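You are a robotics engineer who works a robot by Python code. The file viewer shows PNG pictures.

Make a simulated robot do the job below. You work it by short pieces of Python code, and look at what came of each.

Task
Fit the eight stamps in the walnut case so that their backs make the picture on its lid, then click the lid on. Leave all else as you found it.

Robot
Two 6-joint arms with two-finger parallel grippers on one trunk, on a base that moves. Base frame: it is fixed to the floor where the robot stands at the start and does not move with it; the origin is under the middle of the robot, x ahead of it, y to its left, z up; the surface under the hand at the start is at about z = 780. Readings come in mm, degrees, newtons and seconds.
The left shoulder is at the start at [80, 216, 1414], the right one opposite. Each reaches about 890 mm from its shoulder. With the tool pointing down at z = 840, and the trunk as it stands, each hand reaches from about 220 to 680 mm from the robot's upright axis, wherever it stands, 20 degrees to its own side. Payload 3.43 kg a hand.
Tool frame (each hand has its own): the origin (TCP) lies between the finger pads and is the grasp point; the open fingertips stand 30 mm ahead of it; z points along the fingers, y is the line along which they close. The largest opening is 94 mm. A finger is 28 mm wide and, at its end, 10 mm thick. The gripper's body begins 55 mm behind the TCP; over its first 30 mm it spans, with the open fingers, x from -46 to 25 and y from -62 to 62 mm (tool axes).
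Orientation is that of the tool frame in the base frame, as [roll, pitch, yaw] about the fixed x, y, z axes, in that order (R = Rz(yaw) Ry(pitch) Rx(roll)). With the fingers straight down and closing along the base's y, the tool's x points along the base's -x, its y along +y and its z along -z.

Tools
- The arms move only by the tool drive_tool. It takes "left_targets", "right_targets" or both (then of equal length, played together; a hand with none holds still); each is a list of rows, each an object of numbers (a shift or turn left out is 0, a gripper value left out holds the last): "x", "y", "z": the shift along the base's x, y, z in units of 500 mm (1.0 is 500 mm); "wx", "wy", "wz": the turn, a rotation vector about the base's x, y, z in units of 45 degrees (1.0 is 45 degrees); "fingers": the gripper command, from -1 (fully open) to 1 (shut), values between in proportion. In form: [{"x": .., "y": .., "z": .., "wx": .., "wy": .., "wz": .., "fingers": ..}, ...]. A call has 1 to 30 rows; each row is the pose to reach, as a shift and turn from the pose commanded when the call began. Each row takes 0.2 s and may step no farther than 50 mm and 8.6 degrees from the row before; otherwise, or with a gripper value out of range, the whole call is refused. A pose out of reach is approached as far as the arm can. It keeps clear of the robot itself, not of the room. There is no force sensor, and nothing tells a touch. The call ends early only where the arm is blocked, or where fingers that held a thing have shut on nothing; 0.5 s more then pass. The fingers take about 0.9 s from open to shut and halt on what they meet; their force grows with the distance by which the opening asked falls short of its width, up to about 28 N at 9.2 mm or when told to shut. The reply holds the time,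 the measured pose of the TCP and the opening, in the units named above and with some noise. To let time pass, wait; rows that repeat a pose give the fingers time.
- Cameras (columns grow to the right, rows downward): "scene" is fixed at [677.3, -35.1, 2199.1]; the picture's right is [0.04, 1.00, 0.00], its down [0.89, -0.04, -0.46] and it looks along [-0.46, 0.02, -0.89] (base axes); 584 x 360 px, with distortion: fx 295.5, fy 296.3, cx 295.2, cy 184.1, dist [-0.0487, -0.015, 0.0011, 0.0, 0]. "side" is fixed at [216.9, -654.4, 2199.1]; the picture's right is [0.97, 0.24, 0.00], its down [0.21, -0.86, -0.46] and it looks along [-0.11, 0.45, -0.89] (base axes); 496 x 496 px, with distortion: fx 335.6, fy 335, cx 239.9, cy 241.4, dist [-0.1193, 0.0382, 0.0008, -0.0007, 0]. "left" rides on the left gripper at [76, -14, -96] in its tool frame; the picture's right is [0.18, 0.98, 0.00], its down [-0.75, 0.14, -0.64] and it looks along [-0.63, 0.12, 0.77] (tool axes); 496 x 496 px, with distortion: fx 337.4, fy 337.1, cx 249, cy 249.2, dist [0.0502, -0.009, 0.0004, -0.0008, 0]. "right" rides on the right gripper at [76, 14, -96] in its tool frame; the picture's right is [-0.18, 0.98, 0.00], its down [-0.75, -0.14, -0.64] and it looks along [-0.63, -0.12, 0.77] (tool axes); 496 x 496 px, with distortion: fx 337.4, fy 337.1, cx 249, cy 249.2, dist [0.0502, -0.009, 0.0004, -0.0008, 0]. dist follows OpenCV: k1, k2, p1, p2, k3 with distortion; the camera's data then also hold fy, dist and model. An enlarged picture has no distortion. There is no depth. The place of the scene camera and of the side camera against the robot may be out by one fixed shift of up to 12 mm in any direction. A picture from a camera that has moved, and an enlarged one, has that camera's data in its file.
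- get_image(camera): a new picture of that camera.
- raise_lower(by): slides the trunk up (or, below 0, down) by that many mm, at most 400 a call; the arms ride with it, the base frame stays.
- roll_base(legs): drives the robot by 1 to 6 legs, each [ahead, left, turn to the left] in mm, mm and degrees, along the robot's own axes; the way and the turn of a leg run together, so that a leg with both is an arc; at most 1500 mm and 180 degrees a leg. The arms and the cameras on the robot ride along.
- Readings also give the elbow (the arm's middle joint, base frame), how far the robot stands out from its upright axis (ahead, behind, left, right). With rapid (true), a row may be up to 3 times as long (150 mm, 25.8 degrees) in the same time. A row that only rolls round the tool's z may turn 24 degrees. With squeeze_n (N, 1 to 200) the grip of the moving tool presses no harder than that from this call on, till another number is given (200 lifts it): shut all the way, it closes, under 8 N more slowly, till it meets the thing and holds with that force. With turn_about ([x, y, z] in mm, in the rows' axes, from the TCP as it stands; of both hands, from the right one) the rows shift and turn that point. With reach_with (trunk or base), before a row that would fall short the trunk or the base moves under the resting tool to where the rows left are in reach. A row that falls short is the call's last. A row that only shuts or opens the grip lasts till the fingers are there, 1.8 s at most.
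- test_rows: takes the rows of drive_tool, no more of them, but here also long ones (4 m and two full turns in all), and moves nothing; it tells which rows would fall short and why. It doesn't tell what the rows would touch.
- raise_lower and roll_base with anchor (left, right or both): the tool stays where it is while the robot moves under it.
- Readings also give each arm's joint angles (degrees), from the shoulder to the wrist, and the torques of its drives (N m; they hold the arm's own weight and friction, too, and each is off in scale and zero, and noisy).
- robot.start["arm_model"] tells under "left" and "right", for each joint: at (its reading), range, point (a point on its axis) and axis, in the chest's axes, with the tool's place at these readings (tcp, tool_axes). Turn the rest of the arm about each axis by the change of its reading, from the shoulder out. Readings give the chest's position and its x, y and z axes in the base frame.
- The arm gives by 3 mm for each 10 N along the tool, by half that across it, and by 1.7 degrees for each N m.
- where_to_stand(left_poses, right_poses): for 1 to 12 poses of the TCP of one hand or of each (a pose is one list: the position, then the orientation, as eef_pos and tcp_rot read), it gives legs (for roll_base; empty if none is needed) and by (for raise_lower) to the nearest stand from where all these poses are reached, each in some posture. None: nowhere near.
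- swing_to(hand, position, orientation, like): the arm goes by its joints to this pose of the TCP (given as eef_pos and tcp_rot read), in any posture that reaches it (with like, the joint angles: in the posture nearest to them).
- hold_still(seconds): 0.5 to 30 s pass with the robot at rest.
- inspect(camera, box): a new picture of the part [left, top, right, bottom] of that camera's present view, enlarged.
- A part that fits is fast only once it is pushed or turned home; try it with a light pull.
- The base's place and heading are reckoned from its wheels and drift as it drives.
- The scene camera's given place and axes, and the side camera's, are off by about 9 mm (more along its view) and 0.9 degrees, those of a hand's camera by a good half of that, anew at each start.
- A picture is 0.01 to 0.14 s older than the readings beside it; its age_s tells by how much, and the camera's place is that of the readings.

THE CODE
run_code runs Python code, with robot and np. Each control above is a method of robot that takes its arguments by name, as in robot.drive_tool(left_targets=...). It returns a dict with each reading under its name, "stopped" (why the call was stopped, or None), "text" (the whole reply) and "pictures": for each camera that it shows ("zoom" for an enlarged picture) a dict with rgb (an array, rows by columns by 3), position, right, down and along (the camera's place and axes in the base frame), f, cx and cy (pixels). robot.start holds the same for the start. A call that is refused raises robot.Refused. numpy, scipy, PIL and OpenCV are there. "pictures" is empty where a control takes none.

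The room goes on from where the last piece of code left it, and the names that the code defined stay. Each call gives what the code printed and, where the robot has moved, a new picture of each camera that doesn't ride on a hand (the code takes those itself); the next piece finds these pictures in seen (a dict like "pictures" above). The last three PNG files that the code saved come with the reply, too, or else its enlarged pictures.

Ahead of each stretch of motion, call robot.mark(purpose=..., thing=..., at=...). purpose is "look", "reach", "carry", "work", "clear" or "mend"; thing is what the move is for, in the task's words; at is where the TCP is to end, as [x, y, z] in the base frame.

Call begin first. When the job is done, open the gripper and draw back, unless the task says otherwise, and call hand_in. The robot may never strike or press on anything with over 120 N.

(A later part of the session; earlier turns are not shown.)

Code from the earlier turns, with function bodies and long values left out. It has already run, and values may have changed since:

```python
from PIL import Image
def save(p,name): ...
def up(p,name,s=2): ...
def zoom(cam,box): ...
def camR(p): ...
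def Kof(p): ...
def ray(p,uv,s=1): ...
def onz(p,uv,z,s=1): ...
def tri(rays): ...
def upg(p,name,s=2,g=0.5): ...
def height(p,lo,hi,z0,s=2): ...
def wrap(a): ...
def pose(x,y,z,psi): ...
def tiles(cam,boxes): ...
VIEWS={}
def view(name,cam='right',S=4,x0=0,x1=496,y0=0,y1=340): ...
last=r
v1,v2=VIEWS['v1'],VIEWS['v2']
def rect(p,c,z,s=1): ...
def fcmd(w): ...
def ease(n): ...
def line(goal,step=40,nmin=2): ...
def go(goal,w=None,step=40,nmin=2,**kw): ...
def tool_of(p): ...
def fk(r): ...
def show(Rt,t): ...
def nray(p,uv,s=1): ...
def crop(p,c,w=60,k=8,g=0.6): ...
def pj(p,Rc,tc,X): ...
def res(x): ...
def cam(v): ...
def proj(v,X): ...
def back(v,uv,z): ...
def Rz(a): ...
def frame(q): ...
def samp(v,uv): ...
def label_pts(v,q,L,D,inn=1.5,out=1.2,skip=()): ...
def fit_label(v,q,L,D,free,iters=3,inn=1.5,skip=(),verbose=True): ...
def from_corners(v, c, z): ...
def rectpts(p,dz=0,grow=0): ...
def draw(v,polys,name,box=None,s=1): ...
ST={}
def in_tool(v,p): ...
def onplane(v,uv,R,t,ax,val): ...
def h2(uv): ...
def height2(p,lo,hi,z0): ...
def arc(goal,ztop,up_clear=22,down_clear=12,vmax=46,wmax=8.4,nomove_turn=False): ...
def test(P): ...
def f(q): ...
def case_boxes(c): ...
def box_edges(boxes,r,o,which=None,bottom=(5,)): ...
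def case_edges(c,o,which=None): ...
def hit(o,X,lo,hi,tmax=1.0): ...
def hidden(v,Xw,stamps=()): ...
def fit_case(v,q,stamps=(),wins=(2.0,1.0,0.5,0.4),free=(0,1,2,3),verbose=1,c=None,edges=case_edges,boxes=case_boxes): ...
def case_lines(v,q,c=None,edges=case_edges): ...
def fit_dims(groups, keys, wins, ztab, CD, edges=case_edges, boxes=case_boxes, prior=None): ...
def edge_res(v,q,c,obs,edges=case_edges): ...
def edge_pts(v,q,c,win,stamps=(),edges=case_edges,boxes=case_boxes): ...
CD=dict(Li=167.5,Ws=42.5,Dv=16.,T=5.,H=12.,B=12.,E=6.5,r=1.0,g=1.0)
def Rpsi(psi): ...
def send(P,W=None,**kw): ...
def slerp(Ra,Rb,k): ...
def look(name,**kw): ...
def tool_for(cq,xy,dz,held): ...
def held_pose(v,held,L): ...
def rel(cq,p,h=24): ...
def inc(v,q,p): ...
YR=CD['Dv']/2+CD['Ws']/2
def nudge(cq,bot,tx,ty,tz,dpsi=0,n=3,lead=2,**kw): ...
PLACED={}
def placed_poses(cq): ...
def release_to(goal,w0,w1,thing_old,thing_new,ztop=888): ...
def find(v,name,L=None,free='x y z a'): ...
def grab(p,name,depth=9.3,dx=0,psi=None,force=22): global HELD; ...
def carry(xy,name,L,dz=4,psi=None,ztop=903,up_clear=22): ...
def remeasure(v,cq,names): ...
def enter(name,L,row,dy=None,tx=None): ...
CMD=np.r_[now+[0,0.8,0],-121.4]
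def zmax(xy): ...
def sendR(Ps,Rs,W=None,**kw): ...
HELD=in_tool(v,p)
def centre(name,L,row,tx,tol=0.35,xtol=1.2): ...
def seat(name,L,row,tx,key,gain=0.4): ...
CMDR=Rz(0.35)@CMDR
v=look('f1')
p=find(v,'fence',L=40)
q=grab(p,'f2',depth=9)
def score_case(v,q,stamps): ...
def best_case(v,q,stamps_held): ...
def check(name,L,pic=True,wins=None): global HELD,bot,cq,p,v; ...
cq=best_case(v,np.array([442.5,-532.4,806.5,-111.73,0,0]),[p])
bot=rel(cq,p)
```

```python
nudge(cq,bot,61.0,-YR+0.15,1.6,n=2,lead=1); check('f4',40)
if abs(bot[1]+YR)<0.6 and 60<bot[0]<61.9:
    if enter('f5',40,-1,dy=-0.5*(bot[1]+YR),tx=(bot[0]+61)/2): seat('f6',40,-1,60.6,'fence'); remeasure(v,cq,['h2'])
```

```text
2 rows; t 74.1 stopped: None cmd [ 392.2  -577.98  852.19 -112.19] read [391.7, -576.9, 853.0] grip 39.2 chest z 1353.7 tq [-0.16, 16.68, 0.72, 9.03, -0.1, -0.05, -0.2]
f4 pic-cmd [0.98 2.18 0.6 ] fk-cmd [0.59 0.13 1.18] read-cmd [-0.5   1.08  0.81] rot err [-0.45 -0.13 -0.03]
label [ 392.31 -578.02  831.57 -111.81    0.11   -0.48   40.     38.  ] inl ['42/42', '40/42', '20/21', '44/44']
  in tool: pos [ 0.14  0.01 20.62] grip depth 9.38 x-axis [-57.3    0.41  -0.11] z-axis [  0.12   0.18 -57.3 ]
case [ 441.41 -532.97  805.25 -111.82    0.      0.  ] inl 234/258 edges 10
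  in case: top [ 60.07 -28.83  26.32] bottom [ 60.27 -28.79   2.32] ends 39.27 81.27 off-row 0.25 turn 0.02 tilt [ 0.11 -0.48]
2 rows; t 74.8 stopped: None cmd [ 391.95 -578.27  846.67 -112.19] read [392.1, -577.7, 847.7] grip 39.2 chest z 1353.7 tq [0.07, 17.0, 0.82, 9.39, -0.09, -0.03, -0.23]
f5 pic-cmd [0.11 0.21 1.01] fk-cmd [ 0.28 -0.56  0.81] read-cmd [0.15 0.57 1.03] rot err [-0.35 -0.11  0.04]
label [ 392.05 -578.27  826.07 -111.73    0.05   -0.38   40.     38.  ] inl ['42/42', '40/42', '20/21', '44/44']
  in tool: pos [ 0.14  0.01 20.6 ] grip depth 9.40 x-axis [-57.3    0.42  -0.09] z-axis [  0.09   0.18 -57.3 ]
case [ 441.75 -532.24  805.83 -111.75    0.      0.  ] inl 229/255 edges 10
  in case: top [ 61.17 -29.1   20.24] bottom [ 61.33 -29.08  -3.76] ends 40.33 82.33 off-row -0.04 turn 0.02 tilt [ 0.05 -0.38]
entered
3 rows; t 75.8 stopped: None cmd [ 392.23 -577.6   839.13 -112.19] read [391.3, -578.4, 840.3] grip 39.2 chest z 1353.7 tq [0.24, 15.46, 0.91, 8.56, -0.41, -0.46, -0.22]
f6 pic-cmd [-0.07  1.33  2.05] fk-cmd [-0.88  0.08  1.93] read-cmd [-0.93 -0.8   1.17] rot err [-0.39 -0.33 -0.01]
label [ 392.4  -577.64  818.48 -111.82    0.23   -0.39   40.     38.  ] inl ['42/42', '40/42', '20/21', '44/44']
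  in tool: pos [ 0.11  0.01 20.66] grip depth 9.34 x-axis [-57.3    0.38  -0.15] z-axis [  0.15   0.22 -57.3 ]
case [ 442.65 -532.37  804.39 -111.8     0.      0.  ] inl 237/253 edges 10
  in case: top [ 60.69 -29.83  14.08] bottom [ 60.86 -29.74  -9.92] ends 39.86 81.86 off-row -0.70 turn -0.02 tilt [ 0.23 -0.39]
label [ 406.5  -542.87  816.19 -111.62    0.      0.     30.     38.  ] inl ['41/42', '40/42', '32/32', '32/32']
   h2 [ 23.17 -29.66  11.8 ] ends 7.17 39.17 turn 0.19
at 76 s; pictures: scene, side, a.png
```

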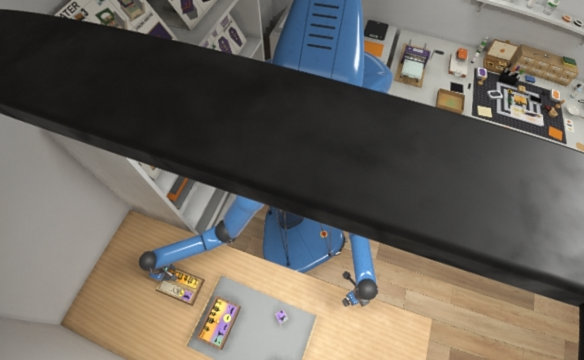

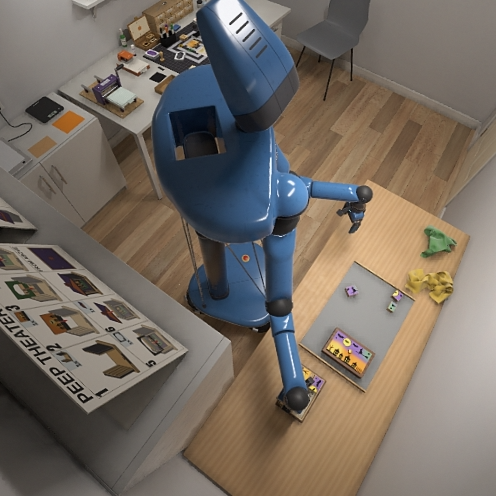

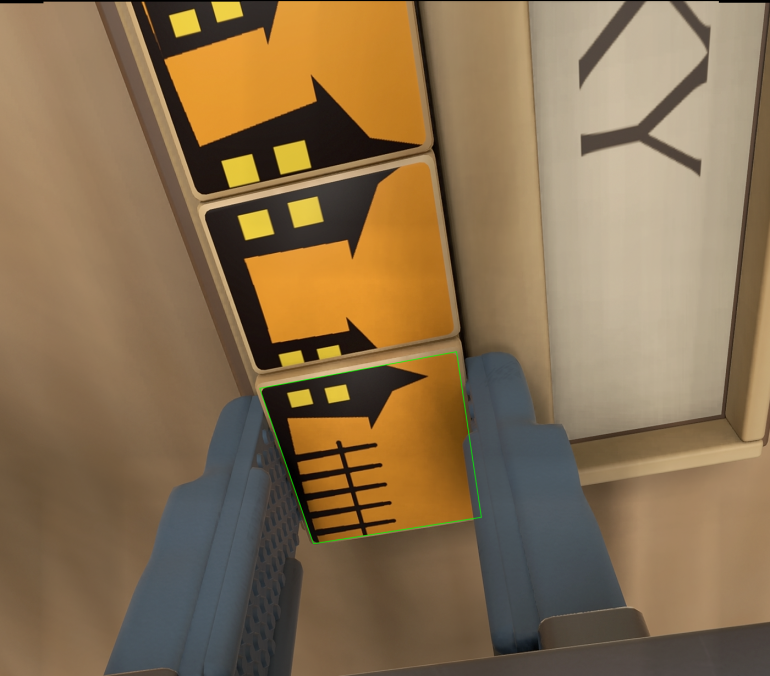

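```python
def release_to(goal,w0,w1,thing_old,thing_new,ztop=888,pre=None):
    if pre is not None: sendR([CMD[:3]+Rz(cq[3])@pre],[CMDR])
    robot.mark(purpose='clear',thing=thing_old,at=[float(CMD[0]),float(CMD[1]),float(CMD[2])])
    sendR([CMD[:3].copy()],[CMDR],[w0])
    robot.mark(purpose='reach',thing=thing_new,at=[float(goal[0]),float(goal[1]),833.])
    P=arc(goal,ztop,up_clear=18,down_clear=6)
    return send(P,[None]*3+[w1]*(len(P)-3),check=True)
q=ST['broom']; q[6:]=[26,38]; q[2]=812; q[0]+=0.5
release_to([q[0],q[1],857,q[3]-270],46,None,'stamp with the fence','stamp with the broom and the star',ztop=890,pre=[0,0.4,-1.2])
v=look('b1'); p=find(v,'broom',L=26); in_tool(v,p)
draw(v,[(rectpts(p),(0,255,0))],'a.png',s=0.5)
```

```text
1 rows; t 76.4 stopped: None cmd [ 392.6  -577.75  837.93 -112.19] read [391.6, -577.2, 839.0] grip 39.2 chest z 1353.7 tq [-0.11, 16.72, 0.7, 8.57, -0.21, -0.24, -0.22]
1 rows; t 77.1 stopped: None cmd [ 392.6  -577.75  837.93 -112.19] read [390.7, -577.1, 839.1] grip 46.0 chest z 1353.7 tq [-0.14, 16.82, 0.95, 8.98, -0.17, -0.15, -0.22]
19 rows; t 81.3 stopped: None cmd [ 776.69  -99.76  857.   -115.38] read [776.7, -96.7, 857.4] grip 46.0 chest z 1353.7 tq [-0.22, 20.87, 0.95, 8.7, -0.07, -0.01, -0.21]
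b1 pic-cmd [0.24 2.63 0.66] fk-cmd [-0.88  1.55 -0.41] read-cmd [0.01 3.06 0.4 ] rot err [-0.11  0.03  0.09]
broom label [ 776.93 -104.16  812.16  154.6     0.      0.     26.     38.  ] inl ['42/42', '42/42', '27/27', '27/27']
  in tool: pos [-3.79  2.08 44.85] grip depth -14.85 x-axis [  0.11 -57.3   -0.02] z-axis [ -0.11   0.02 -57.3 ]
at 81 s; pictures: scene, side, a.png
```

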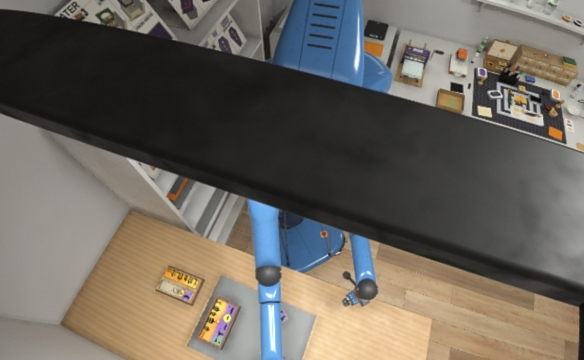

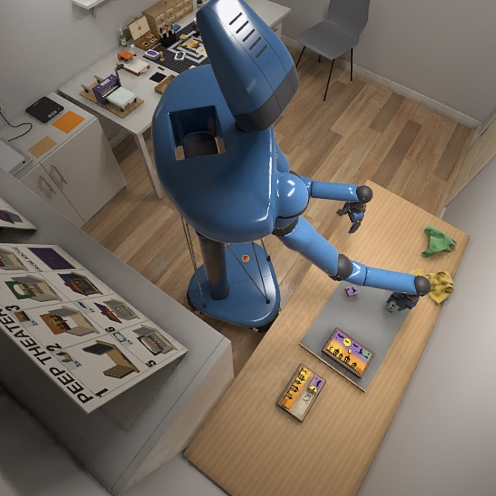

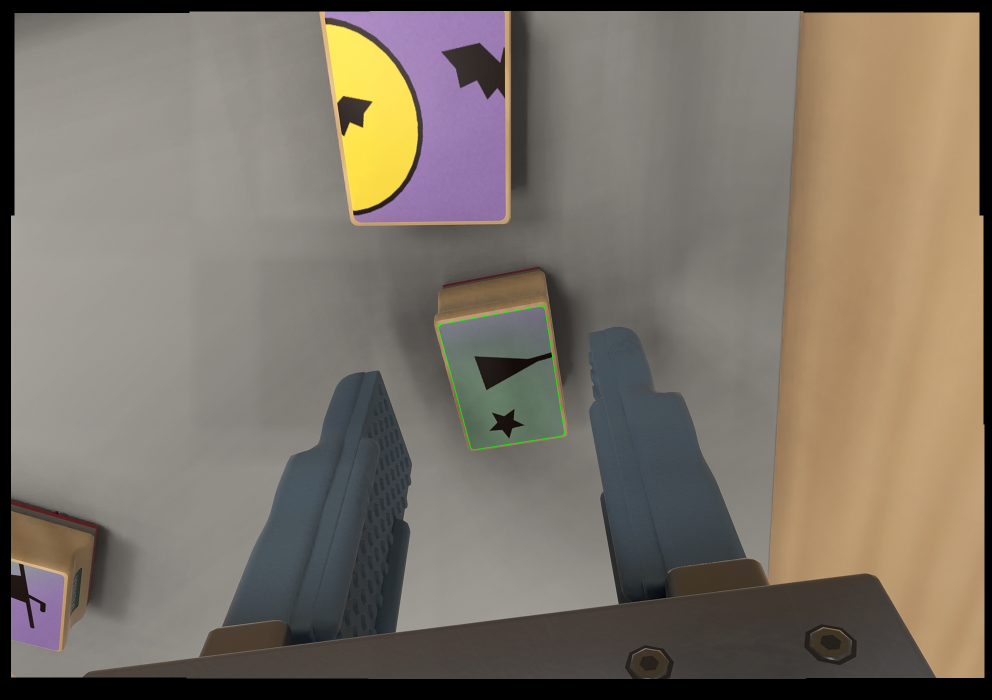

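```python
def wray(v,uv):
    Rc,tc=cam(v); d=Rc@nray(v,uv); return tc,d/np.linalg.norm(d)
KN=tri([wray(v1,(163,175)),wray(VIEWS['s3'],(1432,738))]); print('knob top',KN)
b1=VIEWS['b1']; Q=back(b1,[(712,443),(1012,440)],812.16); print(Q,np.linalg.norm(Q[0]-Q[1]))
a_=np.degrees(np.arctan2(*(Q[1]-Q[0])[1::-1]))
ST['moon2']=fit_label(b1,np.r_[Q.mean(0)+Rz(a_)@[0,19,0],a_,0,0],33,38,'x y a L',skip=(2,)); ST['moon2'][1]+=3
assert KN[0][2]<846
p[1]+=1.5; q=grab(p,'b2',depth=9,psi=p[3]+90)
robot.mark(purpose='carry',thing='stamp with the broom and the star',at=[444,-607,839])
cq=np.array([441.7,-531.6,805.8,-111.76,0,0])
carry((83.3-14-2.2,YR),'b3',26,dz=2.5,psi=-21,ztop=902)
remeasure(v,cq,['fence'])
```

```text
knob top (array([ 604.14, -339.5 ,  832.41]), [0.2, 0.2])
[[774.57 -52.22 812.16]
 [801.07 -71.34 812.16]] 32.674711810586885
label [798.62 -46.32 812.16 -35.67   0.     0.    32.97  38.  ] inl ['40/42', '40/42', '0/0', '36/36']
3 rows; t 83.3 stopped: None cmd [ 776.93 -102.66  833.16 -115.4 ] read [777.5, -101.9, 833.9] grip 26.7 chest z 1353.7 tq [-0.13, 20.17, 0.84, 9.15, -0.22, -0.19, -0.21]
b2 pic-cmd [1.23 1.79 0.74] fk-cmd [-0.11  0.56  0.67] read-cmd [0.57 0.76 0.74] rot err [-0.08  0.14  0.15]
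_ label [ 777.07 -102.54  812.6   154.89    0.      0.     26.     38.  ] inl ['42/42', '13/18', '24/24', '27/27']
label [ 776.77 -102.84  811.97  154.91    0.41    0.05   26.     38.  ] inl ['42/42', '17/18', '24/24', '27/27']
  in tool: pos [-0.18 -0.03 21.18] grip depth 8.82 x-axis [ -0.16 -57.3    0.14] z-axis [  0.28  -0.14 -57.3 ]
19 rows; t 87.4 stopped: None cmd [ 443.75 -604.58  853.48  -21.92] read [444.4, -603.3, 853.0] grip 26.7 chest z 1353.7 tq [-0.17, 18.73, 0.71, 9.38, -0.16, -0.2, -0.16]
b3 pic-cmd [-0.57  0.01  0.05] fk-cmd [-0.54  0.08  0.19] read-cmd [ 0.65  1.28 -0.48] rot err [-0.06 -0.31 -0.06]
label [ 444.11 -604.73  832.31 -111.81    0.67    0.18   26.     38.  ] inl ['33/33', '10/12', '24/24', '27/27']
  in tool: pos [-0.27 -0.03 21.17] grip depth 8.83 x-axis [ -0.17 -57.3    0.13] z-axis [  0.36  -0.13 -57.3 ]
case [ 442.18 -532.82  805.58 -111.8     0.      0.  ] inl 154/185 edges 5
  in case: top [66.05 28.49 26.73] bottom [65.97 28.77  2.73] ends 51.97 79.97 off-row -0.27 turn -0.01 tilt [0.67 0.18]
label [ 393.7  -579.17  812.09 -111.83    0.      0.     40.     38.  ] inl ['42/42', '1/8', '44/44', '6/10']
   fence [ 61.04 -27.8    6.51] ends 40.04 82.04 turn -0.03
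at 87 s; pictures: scene, side, a.png
```

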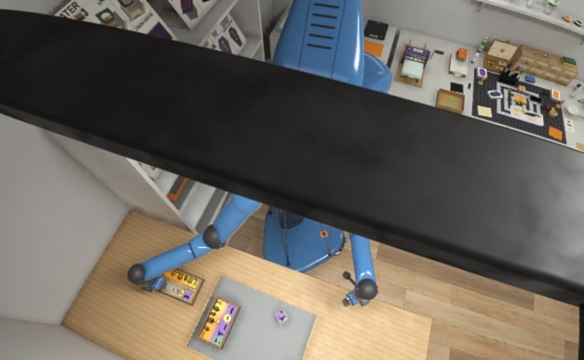

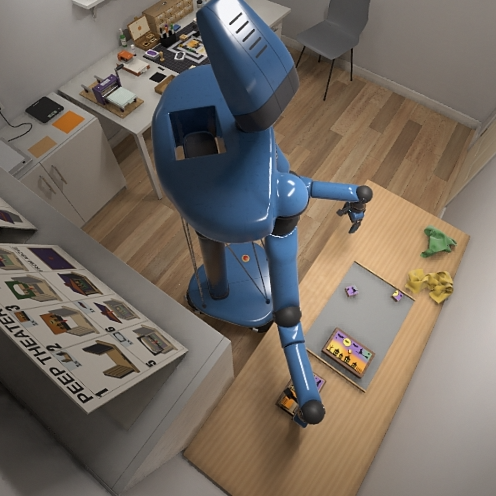

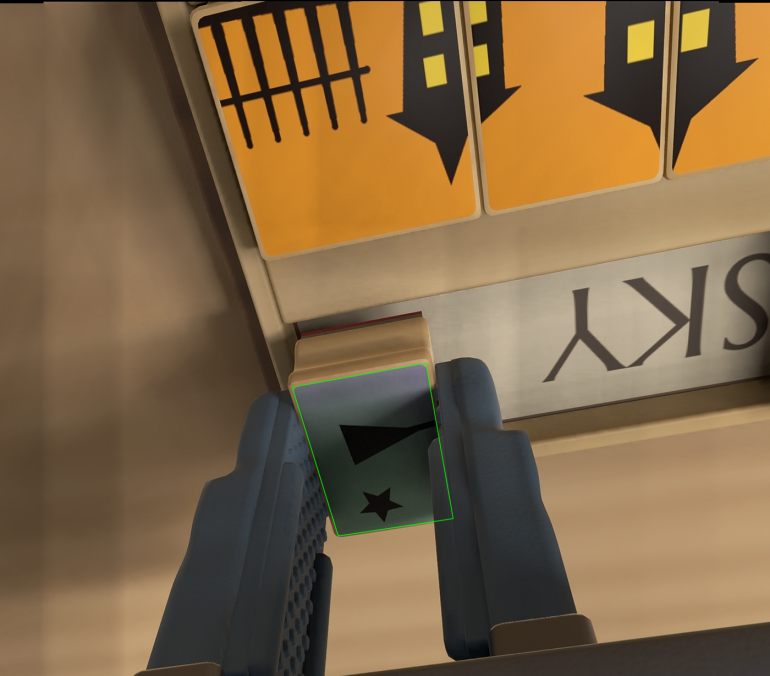

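```python
for n in ('h2','fence'):
    s=PLACED[n]; ST['_']=np.r_[cq[:3]+Rz(cq[3])@s[:3],cq[3]+s[3],0,0,s[4],38]; q=find(v,'_',free='x y z a'); print(n,(q[:3]-cq[:3])@Rz(cq[3]))
def enter(name,L,row,dy=None,tx=None):
    d0=30-HELD[1][2]; t0=p[4:6].copy(); ty=row*YR if dy is None else bot[1]+dy
    nudge(cq,bot,bot[0] if tx is None else tx,ty,-3.2,n=2,lead=1); check(name,L)
    ok=bot[2]<-1.8 and abs(30-HELD[1][2]-d0)<0.5 and max(abs(p[4:6]-t0))<0.6
    print('entered' if ok else 'NOT ENTERED'); return ok
ok=enter('b4',26,1,dy=0.2,tx=66.6)
for n in ('h2','fence'):
    s=PLACED[n]; ST['_']=np.r_[cq[:3]+Rz(cq[3])@s[:3],cq[3]+s[3],0,0,s[4],38]; q=find(v,'_',free='x y z a'); t_=(q[:3]-cq[:3])@Rz(cq[3]); print(n,t_)
    if n=='h2': ok=ok and abs(t_[0]-23.1)<0.4
if ok: seat('b5',26,1,83.29-14-0.15,'broom')
```

```text
_ label [ 406.37 -542.53  817.81 -111.78    0.      0.     30.     38.  ] inl ['35/36', '27/29', '32/32', '0/0']
h2 [ 22.32 -29.64  12.23]
_ label [ 392.35 -577.16  818.21 -111.87    0.      0.     40.     38.  ] inl ['42/42', '35/37', '44/44', '4/4']
fence [ 59.68 -29.8   12.63]
2 rows; t 88.2 stopped: None cmd [ 443.71 -605.23  847.55  -21.92] read [442.4, -603.8, 847.4] grip 26.7 chest z 1353.7 tq [-0.06, 19.19, 0.73, 8.82, -0.15, -0.06, -0.2]
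b4 pic-cmd [-1.19  3.13 -0.15] fk-cmd [-1.11  2.03 -0.4 ] read-cmd [-1.31  1.43 -0.15] rot err [ 0.03 -0.28 -0.1 ]
label [ 444.05 -605.35  826.38 -111.84    0.6     0.27   26.     38.  ] inl ['34/34', '8/12', '24/24', '27/27']
  in tool: pos [-0.27 -0.03 21.17] grip depth 8.83 x-axis [ -0.18 -57.3    0.14] z-axis [  0.35  -0.14 -57.3 ]
case [ 441.78 -534.27  805.38 -111.77    0.      0.  ] inl 142/168 edges 5
  in case: top [65.17 28.47 21.  ] bottom [65.06 28.72 -3.  ] ends 51.06 79.06 off-row -0.32 turn -0.08 tilt [0.6  0.27]
entered
_ label [ 405.93 -544.02  817.73 -111.86    0.      0.     30.     38.  ] inl ['36/37', '28/30', '32/32', '0/0']
h2 [ 22.36 -29.68  12.35]
_ label [ 391.94 -578.65  818.   -111.9     0.      0.     40.     38.  ] inl ['42/42', '36/38', '44/44', '9/9']
fence [ 59.7  -29.83  12.62]
at 88 s; pictures: scene, side, a.png
```

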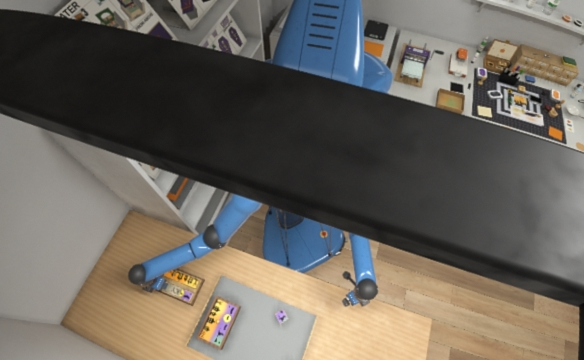

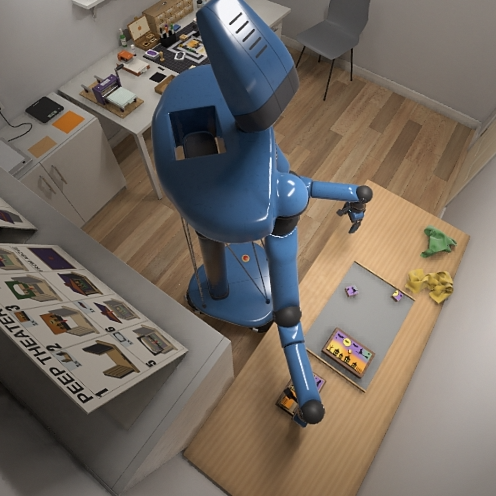

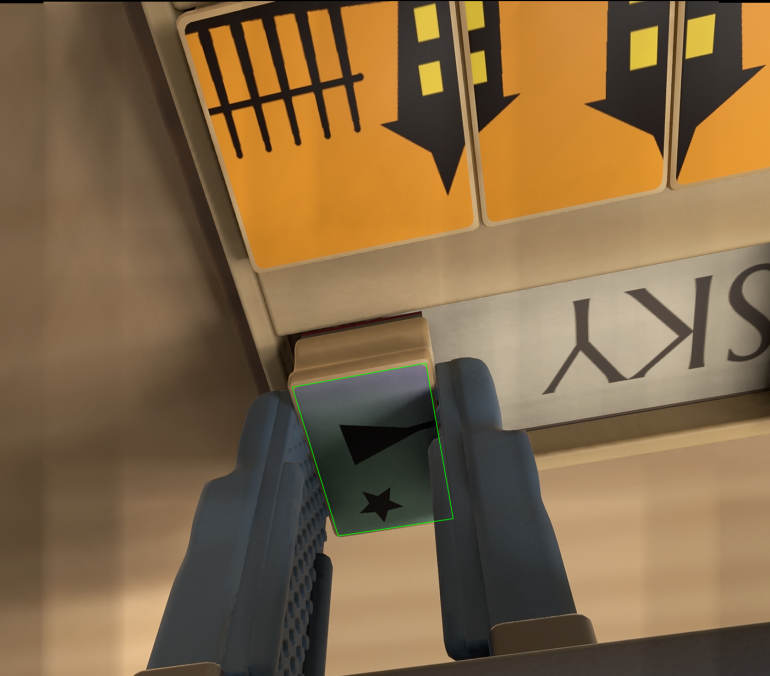

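```python
seat('b5',26,1,bot[0]+2.7,'broom')
s=PLACED['h2']; ST['_']=np.r_[cq[:3]+Rz(cq[3])@s[:3],cq[3]+s[3],0,0,s[4],38]; q=find(v,'_',free='x y z a'); print((q[:3]-cq[:3])@Rz(cq[3]))
draw(v,case_lines(v,cq),'a.png',box=(500,20,1400,1050),s=0.8)
```

```text
3 rows; t 89.0 stopped: None cmd [ 442.83 -607.79  839.25  -21.92] read [444.0, -606.6, 840.0] grip 26.7 chest z 1353.7 tq [0.07, 18.79, 0.84, 8.83, -0.12, -0.08, -0.22]
b5 pic-cmd [-0.27  1.99  0.69] fk-cmd [-0.57  1.2  -0.01] read-cmd [1.17 1.19 0.75] rot err [ 0.05 -0.24 -0.07]
label [ 443.17 -607.91  818.05 -111.82    0.57    0.25   26.     38.  ] inl ['30/30', '6/8', '24/24', '27/27']
  in tool: pos [-0.29 -0.03 21.2 ] grip depth 8.80 x-axis [ -0.17 -57.3    0.11] z-axis [  0.37  -0.12 -57.3 ]
case [ 441.4  -533.89  805.41 -111.77    0.      0.  ] inl 146/178 edges 5
  in case: top [68.08 29.1  12.65] bottom [ 67.97  29.34 -11.35] ends 53.97 81.97 off-row 0.30 turn -0.04 tilt [0.57 0.25]
_ label [ 405.61 -543.65  817.63 -111.75    0.      0.     30.     38.  ] inl ['36/37', '27/29', '32/32', '0/0']
[ 22.34 -29.61  12.22]
at 89 s; pictures: scene, side, a.png
```

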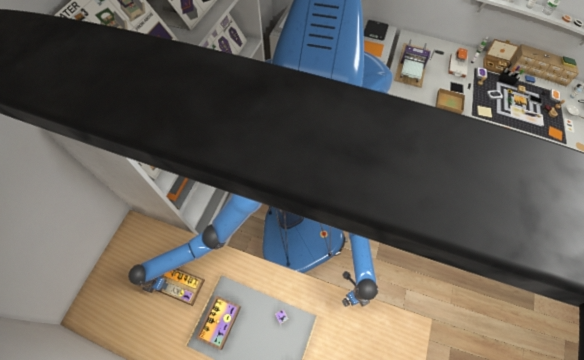

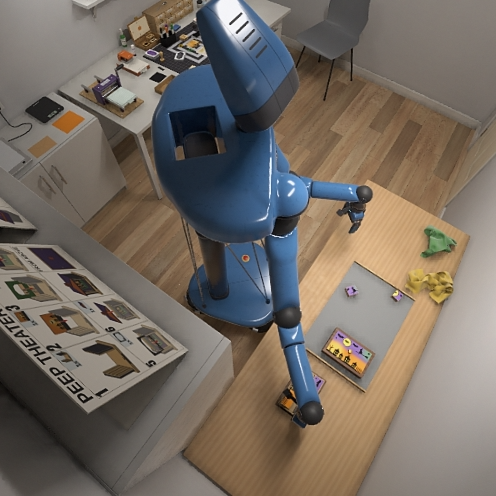

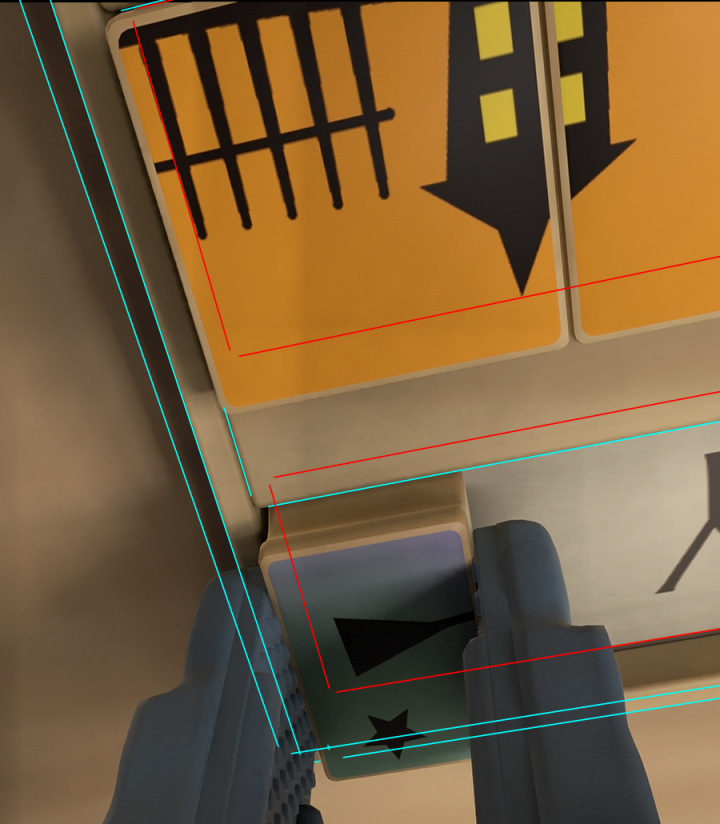

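```python
PLACED['broom'][0]=69.2
q=ST['moon2']; q[6]=33; q[2]=812
release_to([q[0],q[1]-1.5,857,q[3]],42,50,'stamp with the broom and the star','stamp with the right half of the moon',ztop=890,pre=[0.9,-0.1,-0.2])
v=look('n1'); p=find(v,'moon2',L=33); in_tool(v,p)
draw(v,[(rectpts(p),(0,255,0))],'a.png',s=0.6)
```

```text
1 rows; t 89.8 stopped: None cmd [ 442.4  -608.58  839.05  -21.92] read [442.7, -606.5, 839.1] grip 26.7 chest z 1353.7 tq [0.38, 18.25, 0.75, 8.85, -0.29, -0.17, -0.25]
1 rows; t 90.6 stopped: None cmd [ 442.4  -608.58  839.05  -21.92] read [442.7, -606.6, 838.6] grip 42.1 chest z 1353.7 tq [-0.08, 19.57, 0.8, 8.91, -0.12, -0.13, -0.23]
20 rows; t 95.0 stopped: None cmd [798.62 -44.82 857.   -35.67] read [799.0, -42.5, 856.3] grip 49.9 chest z 1353.7 tq [0.34, 21.36, 0.81, 9.09, -0.04, -0.23, -0.22]
n1 pic-cmd [ 1.52  2.69 -1.21] fk-cmd [ 0.29  1.8  -0.68] read-cmd [ 0.38  2.32 -0.7 ] rot err [-0.17 -0.33  0.  ]
moon2 label [797.6  -46.17 812.93 -35.66   0.     0.    33.    38.  ] inl ['40/42', '40/42', '36/36', '36/36']
  in tool: pos [ 0.32 -1.73 44.07] grip depth -14.07 x-axis [-57.3    0.01   0.37] z-axis [ -0.37   0.05 -57.3 ]
at 95 s; pictures: scene, side, a.png
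```

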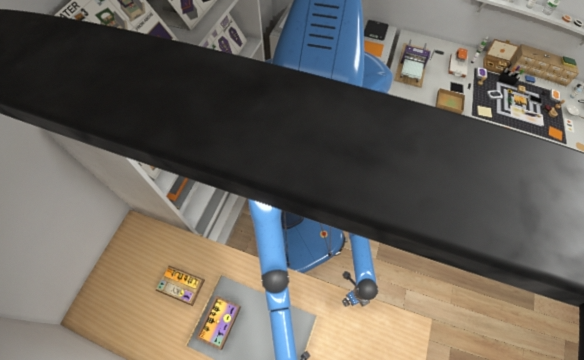

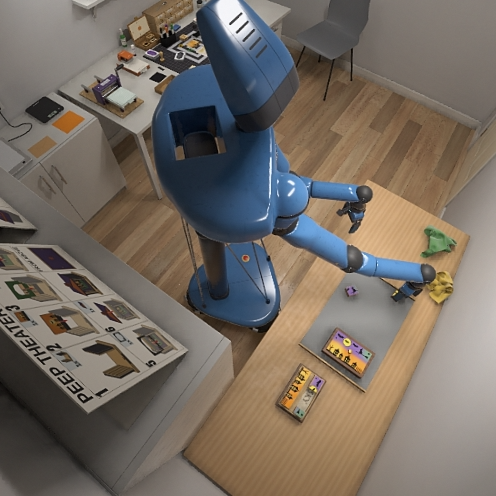

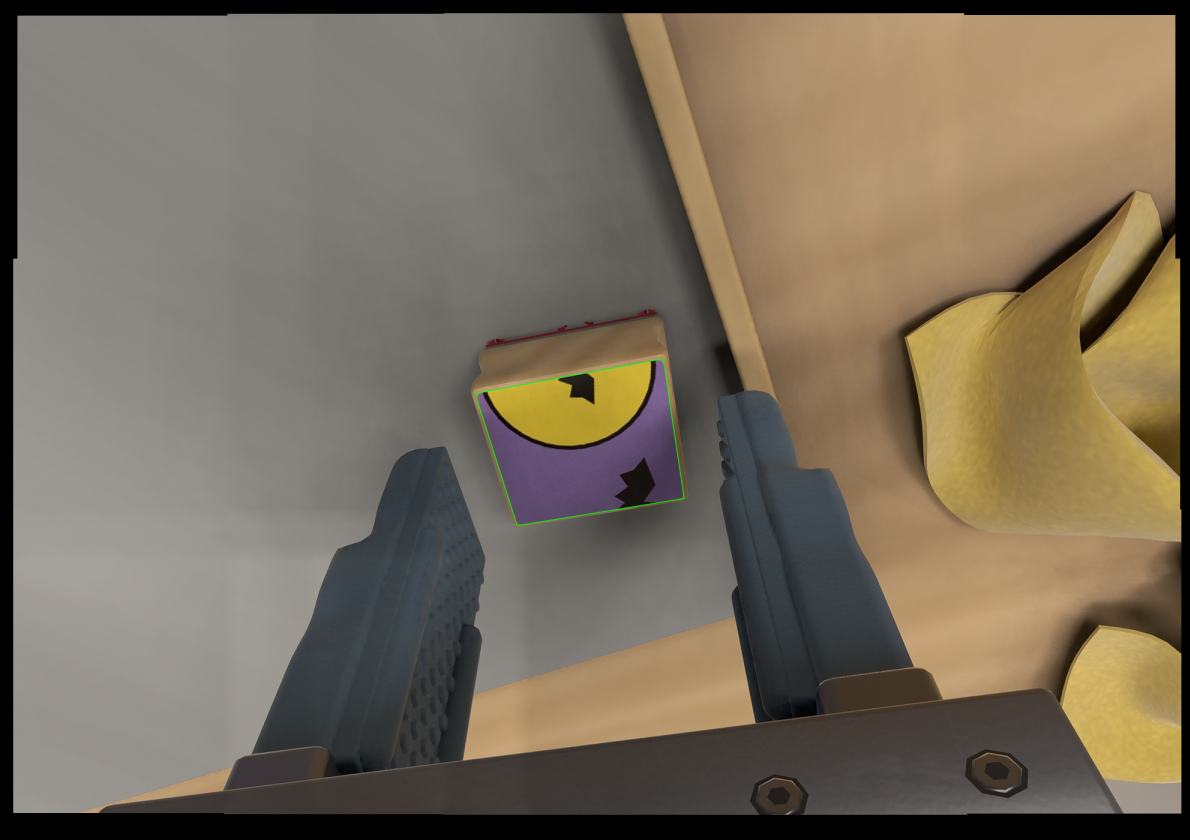

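```python
u1=VIEWS['u1']
X=back(u1,[(604,219)],811.5-24)[0]; print('rim top',tri([(X,np.array([0,0,1.])),wray(u1,(582,240))]))
for zz in (796,800): print((back(v,[(660/0.6,128/0.6),(745/0.6,385/0.6),(775/0.6,385/0.6)],zz)-p[:3])@Rz(p[3]))
Image.fromarray(crop(u1,(570,225),w=120,k=4,g=1)).save('a.png')
print(robot.test_rows(right_targets=[dict(z=-26/500)])['text'], last['right_joint angles'])
```

```text
rim top (array([ 404.63, -344.61,  798.31]), [0.0, 0.0])
[[-52.4   24.65 -16.93]
 [  0.86  35.97 -16.93]
 [  2.14  42.49 -16.93]]
[[-53.18  24.52 -12.93]
 [ -1.2   35.57 -12.93]
 [  0.05  41.94 -12.93]]
every row is in reach [18.9, 44.0, 0.0, 42.3, -0.2, -85.9, 42.5]
at 95 s; pictures: scene, side, a.png
```

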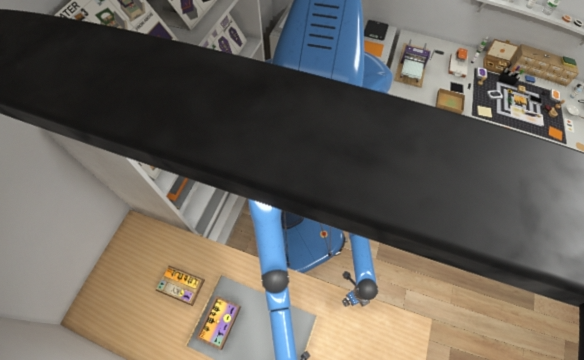

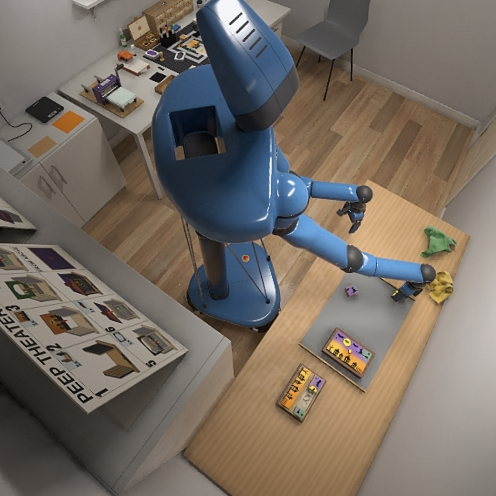

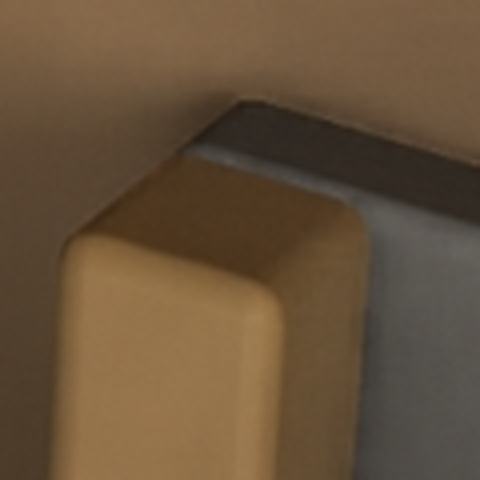

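```python
p[1]+=0.7; q=grab(p,'n2',depth=9.2)
robot.mark(purpose='carry',thing='stamp with the right half of the moon',at=[473,-534,839])
cq=np.array([442.1,-532.6,805.9,-111.76,0,0])
carry((-28.15+3+17.5,YR),'n3',33,dz=2.5,ztop=893)
remeasure(v,cq,['moon1'])
```

```text
3 rows; t 96.9 stopped: None cmd [797.6  -45.47 833.73 -35.66] read [797.9, -44.0, 831.5] grip 39.0 chest z 1353.7 tq [0.04, 22.23, 0.71, 8.38, -0.14, -0.03, -0.21]
n2 pic-cmd [ 1.04  2.17 -0.25] fk-cmd [ 0.14  1.33 -0.39] read-cmd [ 0.3   1.47 -2.23] rot err [-0.17 -0.33 -0.  ]
_ label [798.52 -46.09 812.93 -35.66   0.     0.    33.    38.  ] inl ['40/42', '40/42', '14/14', '36/36']
label [798.52 -46.09 812.93 -35.64  -0.04   0.    33.    38.  ] inl ['40/42', '40/42', '14/14', '36/36']
  in tool: pos [-0.98  0.02 20.81] grip depth 9.19 x-axis [-57.3    0.02   0.36] z-axis [ -0.36   0.09 -57.3 ]
18 rows; t 100.8 stopped: None cmd [ 472.27 -535.21  853.2  -111.78] read [473.1, -535.5, 854.1] grip 39.0 chest z 1353.7 tq [-0.12, 16.48, 0.76, 9.38, -0.17, -0.06, -0.2]
n3 pic-cmd [2.21 1.18 0.3 ] fk-cmd [ 0.82 -0.47  0.08] read-cmd [ 0.83 -0.29  0.9 ] rot err [-0.31 -0.14 -0.17]
label [ 471.94 -536.3   832.34 -111.96    0.07    0.13   33.     38.  ] inl ['40/42', '40/42', '14/15', '36/36']
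  in tool: pos [-1.05  0.01 20.86] grip depth 9.14 x-axis [-57.3   -0.01   0.37] z-axis [ -0.37   0.18 -57.3 ]
case [ 440.52 -531.97  805.93 -111.88    0.      0.  ] inl 109/114 edges 5
  in case: top [-7.69 30.77 26.41] bottom [-7.74 30.8   2.41] ends -25.24 9.76 off-row 1.76 turn -0.08 tilt [0.07 0.13]
label [ 488.6  -491.2   817.89 -111.92    0.      0.     53.     38.  ] inl ['38/42', '36/36', '61/61', '61/61']
   moon1 [-55.75  29.42  11.95] ends -83.25 -28.25 turn -0.04
at 101 s; pictures: scene, side, a.png
```

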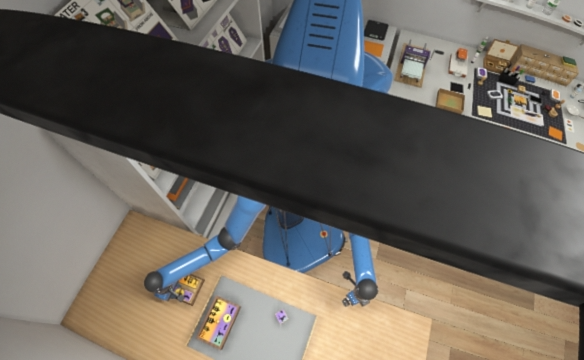

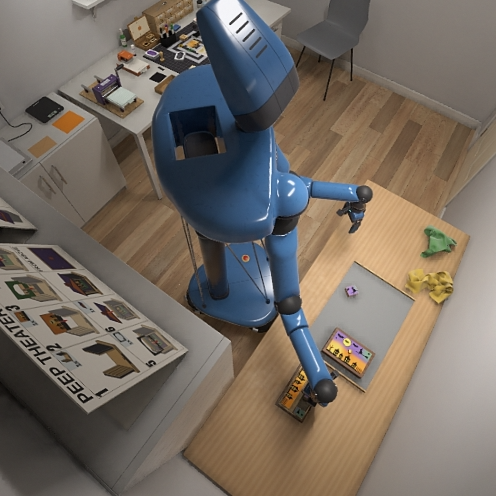

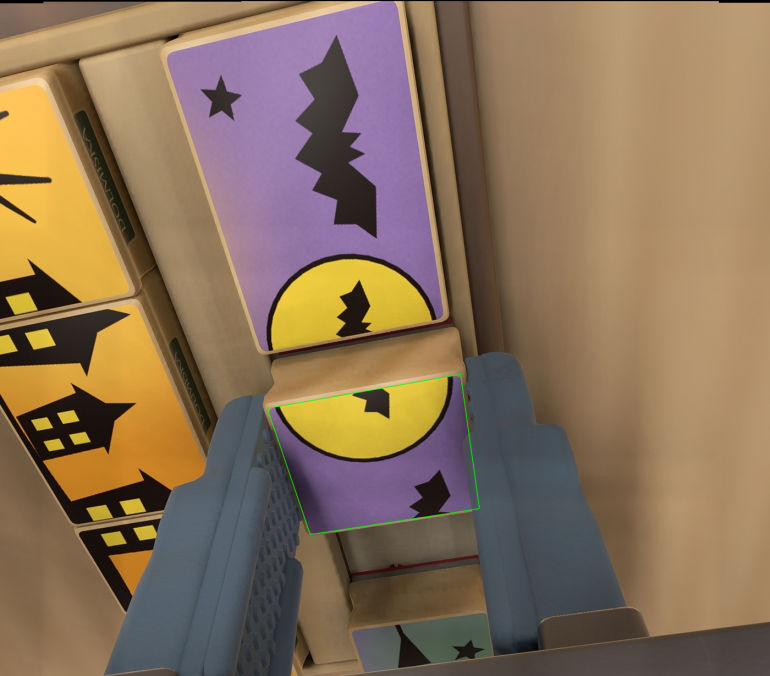

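```python
nudge(cq,bot,bot[0],bot[1]-1.4,1.6,n=2,lead=1); check('n4',33); remeasure(v,cq,['moon1'])
if abs(bot[1]+0.15-YR)<0.65 and bot[0]>-10.3:
    if enter('n5',33,1,dy=-0.5*(bot[1]+0.15-YR),tx=(bot[0]-8.5)/2): seat('n6',33,1,-28.25+17.5,'moon2'); remeasure(v,cq,['moon1'])
```

```text
2 rows; t 101.3 stopped: None cmd [ 470.97 -534.69  852.39 -111.78] read [471.0, -534.9, 851.7] grip 39.0 chest z 1353.7 tq [0.01, 16.87, 0.74, 9.15, -0.08, -0.21, -0.21]
n4 pic-cmd [2.36 1.22 0.34] fk-cmd [0.66 0.16 1.02] read-cmd [ 0.03 -0.21 -0.69] rot err [-0.28 -0.23 -0.08]
label [ 470.67 -535.78  831.51 -111.91    0.09    0.19   33.     38.  ] inl ['40/42', '40/42', '14/15', '36/36']
  in tool: pos [-1.07  0.01 20.88] grip depth 9.12 x-axis [-57.3   -0.05   0.36] z-axis [ -0.36   0.22 -57.3 ]
case [ 441.14 -532.4   805.4  -111.81    0.      0.  ] inl 115/116 edges 5
  in case: top [-7.83 28.67 26.11] bottom [-7.91 28.71  2.11] ends -25.41 9.59 off-row -0.33 turn -0.10 tilt [0.09 0.19]
label [ 489.11 -491.71  817.37 -111.84    0.      0.     53.     38.  ] inl ['39/42', '35/35', '61/61', '61/61']
   moon1 [-55.6   29.42  11.97] ends -83.10 -28.10 turn -0.03
2 rows; t 102.3 stopped: None cmd [ 471.17 -534.45  847.08 -111.78] read [471.8, -532.1, 846.1] grip 39.0 chest z 1353.7 tq [-0.35, 16.77, 0.79, 9.33, -0.1, -0.19, -0.15]
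n5 pic-cmd [0.81 2.64 0.71] fk-cmd [-0.47  1.25 -0.15] read-cmd [ 0.63  2.35 -0.98] rot err [-0.22 -0.19 -0.09]
label [ 470.85 -535.51  826.21 -111.95    0.01    0.22   33.     38.  ] inl ['40/42', '40/42', '14/15', '36/36']
  in tool: pos [-1.06  0.01 20.87] grip depth 9.13 x-axis [-57.3   -0.08   0.35] z-axis [ -0.35   0.25 -57.3 ]
case [ 442.75 -531.64  806.48 -111.81    0.      0.  ] inl 108/109 edges 4
  in case: top [-6.85 27.52 19.73] bottom [-6.94 27.53 -4.27] ends -24.44 10.56 off-row -1.51 turn -0.14 tilt [0.01 0.22]
entered
3 rows; t 103.1 stopped: None cmd [ 473.14 -531.14  840.05 -111.78] read [471.3, -531.4, 845.9] grip 39.0 chest z 1354.0 tq [-1.38, 11.65, 0.69, 5.87, 0.79, -0.28, -0.11]
n6 pic-cmd [-0.2   0.92  5.47] fk-cmd [-3.26 -0.01  5.5 ] read-cmd [-1.84 -0.26  5.85] rot err [-0.53  0.   -0.1 ]
label [ 472.74 -532.33  819.17 -111.96   -0.05   -0.13   33.     38.  ] inl ['40/42', '40/42', '14/15', '36/36']
  in tool: pos [-1.07  0.   20.89] grip depth 9.11 x-axis [-57.3   -0.08   0.36] z-axis [ -0.36   0.25 -57.3 ]
case [ 442.93 -531.72  805.1  -111.83    0.      0.  ] inl 79/80 edges 3
  in case: top [-10.52  27.9   14.07] bottom [-10.46  27.88  -9.93] ends -27.96 7.04 off-row -1.16 turn -0.13 tilt [-0.05 -0.13]
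label [ 491.51 -490.6   812.77 -111.85    0.      0.     53.     38.  ] inl ['39/42', '42/42', '61/61', '61/61']
   moon1 [-56.23  29.8    7.67] ends -83.73 -28.73 turn -0.02
at 103 s; pictures: scene, side, a.png
```

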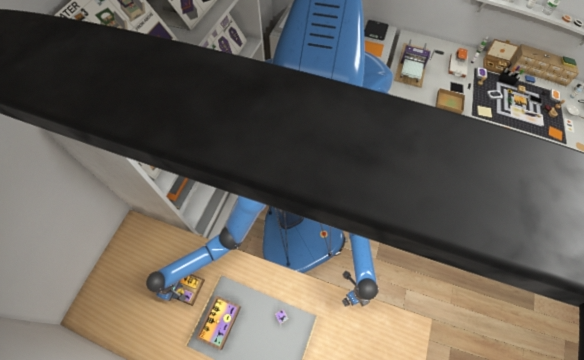

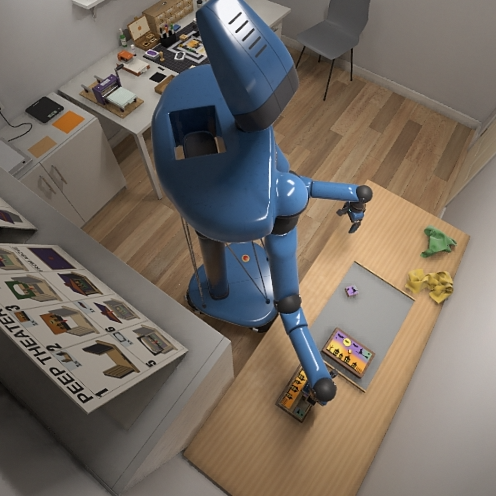

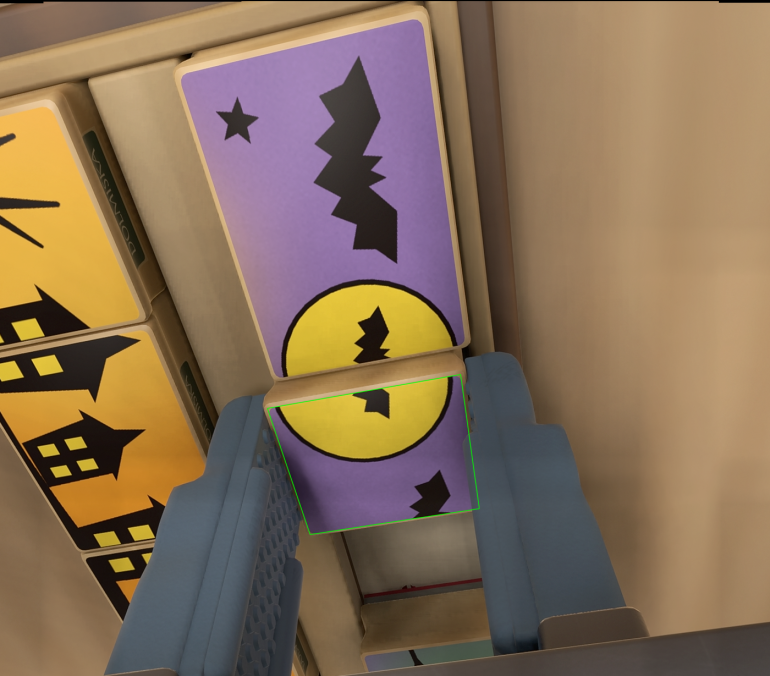

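```python
robot.mark(purpose='mend',thing='stamp with the right half of the moon',at=[473,-532,839])
def anchor(v,n,ref):
    global cq,bot
    s=PLACED[n]; ST['_']=np.r_[cq[:3]+Rz(cq[3])@s[:3],cq[3]+s[3],0,0,s[4],38]; q=find(v,'_',free='x y z a')
    t_=(q[:3]-cq[:3])@Rz(cq[3]); print('  anchor',n,t_); cq=cq.copy(); cq[:3]=q[:3]-Rz(cq[3])@ref; bot=rel(cq,p)
M1=np.array([-55.7,29.5,12.0])
sendR([CMD[:3]+Rz(cq[3])@[0.4,0,3.5],CMD[:3]+Rz(cq[3])@[0.7,0,5.8]],[CMDR]*2)
cq=np.array([441.5,-532.,805.9,-111.82,0,0]); check('n7',33); anchor(v,'moon1',M1)
```

```text
2 rows; t 103.9 stopped: None cmd [ 472.88 -531.79  845.85 -111.78] read [472.5, -530.9, 846.1] grip 39.0 chest z 1353.5 tq [-0.53, 16.24, 0.82, 9.18, 0.51, -0.56, -0.21]
n7 pic-cmd [ 0.28  2.63 -0.25] fk-cmd [-0.86  0.81  0.4 ] read-cmd [-0.38  0.89  0.25] rot err [-0.4  -0.25 -0.15]
label [ 472.59 -532.91  824.99 -111.99    0.15    0.07   33.     38.  ] inl ['40/42', '40/42', '14/15', '36/36']
  in tool: pos [-1.05  0.01 20.87] grip depth 9.13 x-axis [-57.3   -0.07   0.35] z-axis [ -0.35   0.24 -57.3 ]
case [ 443.4  -531.35  806.18 -111.78    0.      0.  ] inl 107/108 edges 4
  in case: top [-9.38 27.69 18.81] bottom [-9.41 27.75 -5.19] ends -26.91 8.09 off-row -1.29 turn -0.22 tilt [0.15 0.07]
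_ label [ 490.99 -491.42  818.41 -111.86    0.      0.     53.     38.  ] inl ['6/42', '42/42', '61/61', '61/61']
  anchor moon1 [-54.74  29.39  12.23]
  in case: top [-10.35  27.8   18.58] bottom [-10.37  27.86  -5.42] ends -27.87 7.13 off-row -1.18 turn -0.22 tilt [0.15 0.07]
at 104 s; pictures: scene, side, a.png
```

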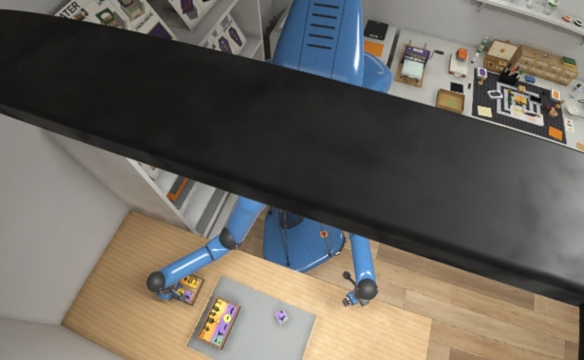

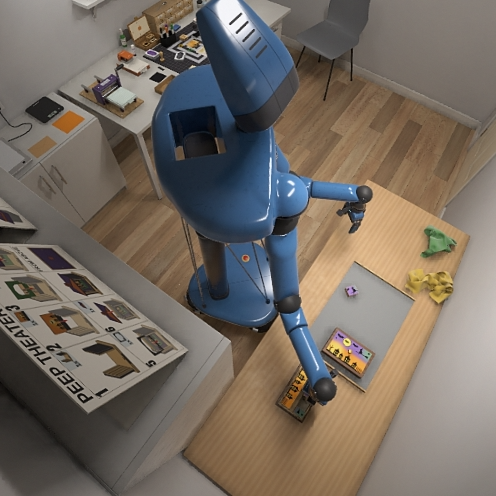

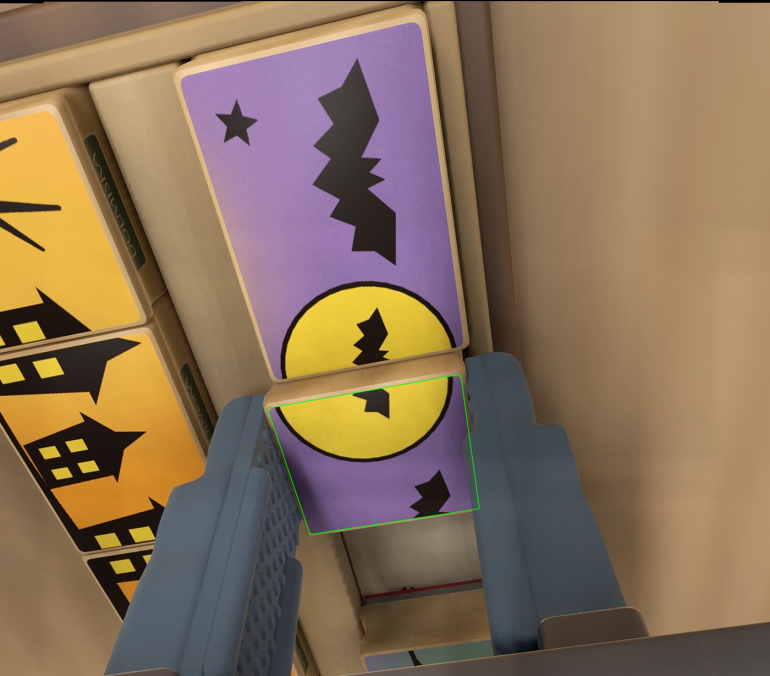

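```python
sendR([CMD[:3]+Rz(cq[3])@[0,0.3,1.2],CMD[:3]+Rz(cq[3])@[0,0.6,1.2]],[CMDR]*2)
check('n8',33); remeasure(v,cq,['moon1'])
```

```text
2 rows; t 104.5 stopped: None cmd [ 473.44 -532.01  847.05 -111.78] read [473.4, -531.4, 847.6] grip 39.0 chest z 1353.6 tq [-0.74, 16.83, 0.75, 8.67, 0.22, -0.28, -0.18]
n8 pic-cmd [ 1.03  1.82 -0.19] fk-cmd [-1.02  1.03 -0.51] read-cmd [-0.04  0.61  0.55] rot err [-0.25 -0.25 -0.08]
label [ 473.14 -533.09  826.17 -111.91    0.1     0.24   33.     38.  ] inl ['40/42', '40/42', '14/15', '36/36']
  in tool: pos [-1.07  0.   20.88] grip depth 9.12 x-axis [-57.3   -0.06   0.38] z-axis [ -0.38   0.23 -57.3 ]
case [ 442.11 -533.27  806.44 -111.71    0.      0.  ] inl 107/108 edges 4
  in case: top [-11.64  28.76  19.73] bottom [-11.74  28.8   -4.27] ends -29.24 5.76 off-row -0.24 turn -0.20 tilt [0.1  0.24]
label [ 490.71 -491.05  818.92 -111.78    0.      0.     53.     38.  ] inl ['2/42', '42/42', '61/61', '61/61']
   moon1 [-57.2   29.54  12.48] ends -84.70 -29.70 turn -0.07
at 105 s; pictures: scene, side, a.png
```

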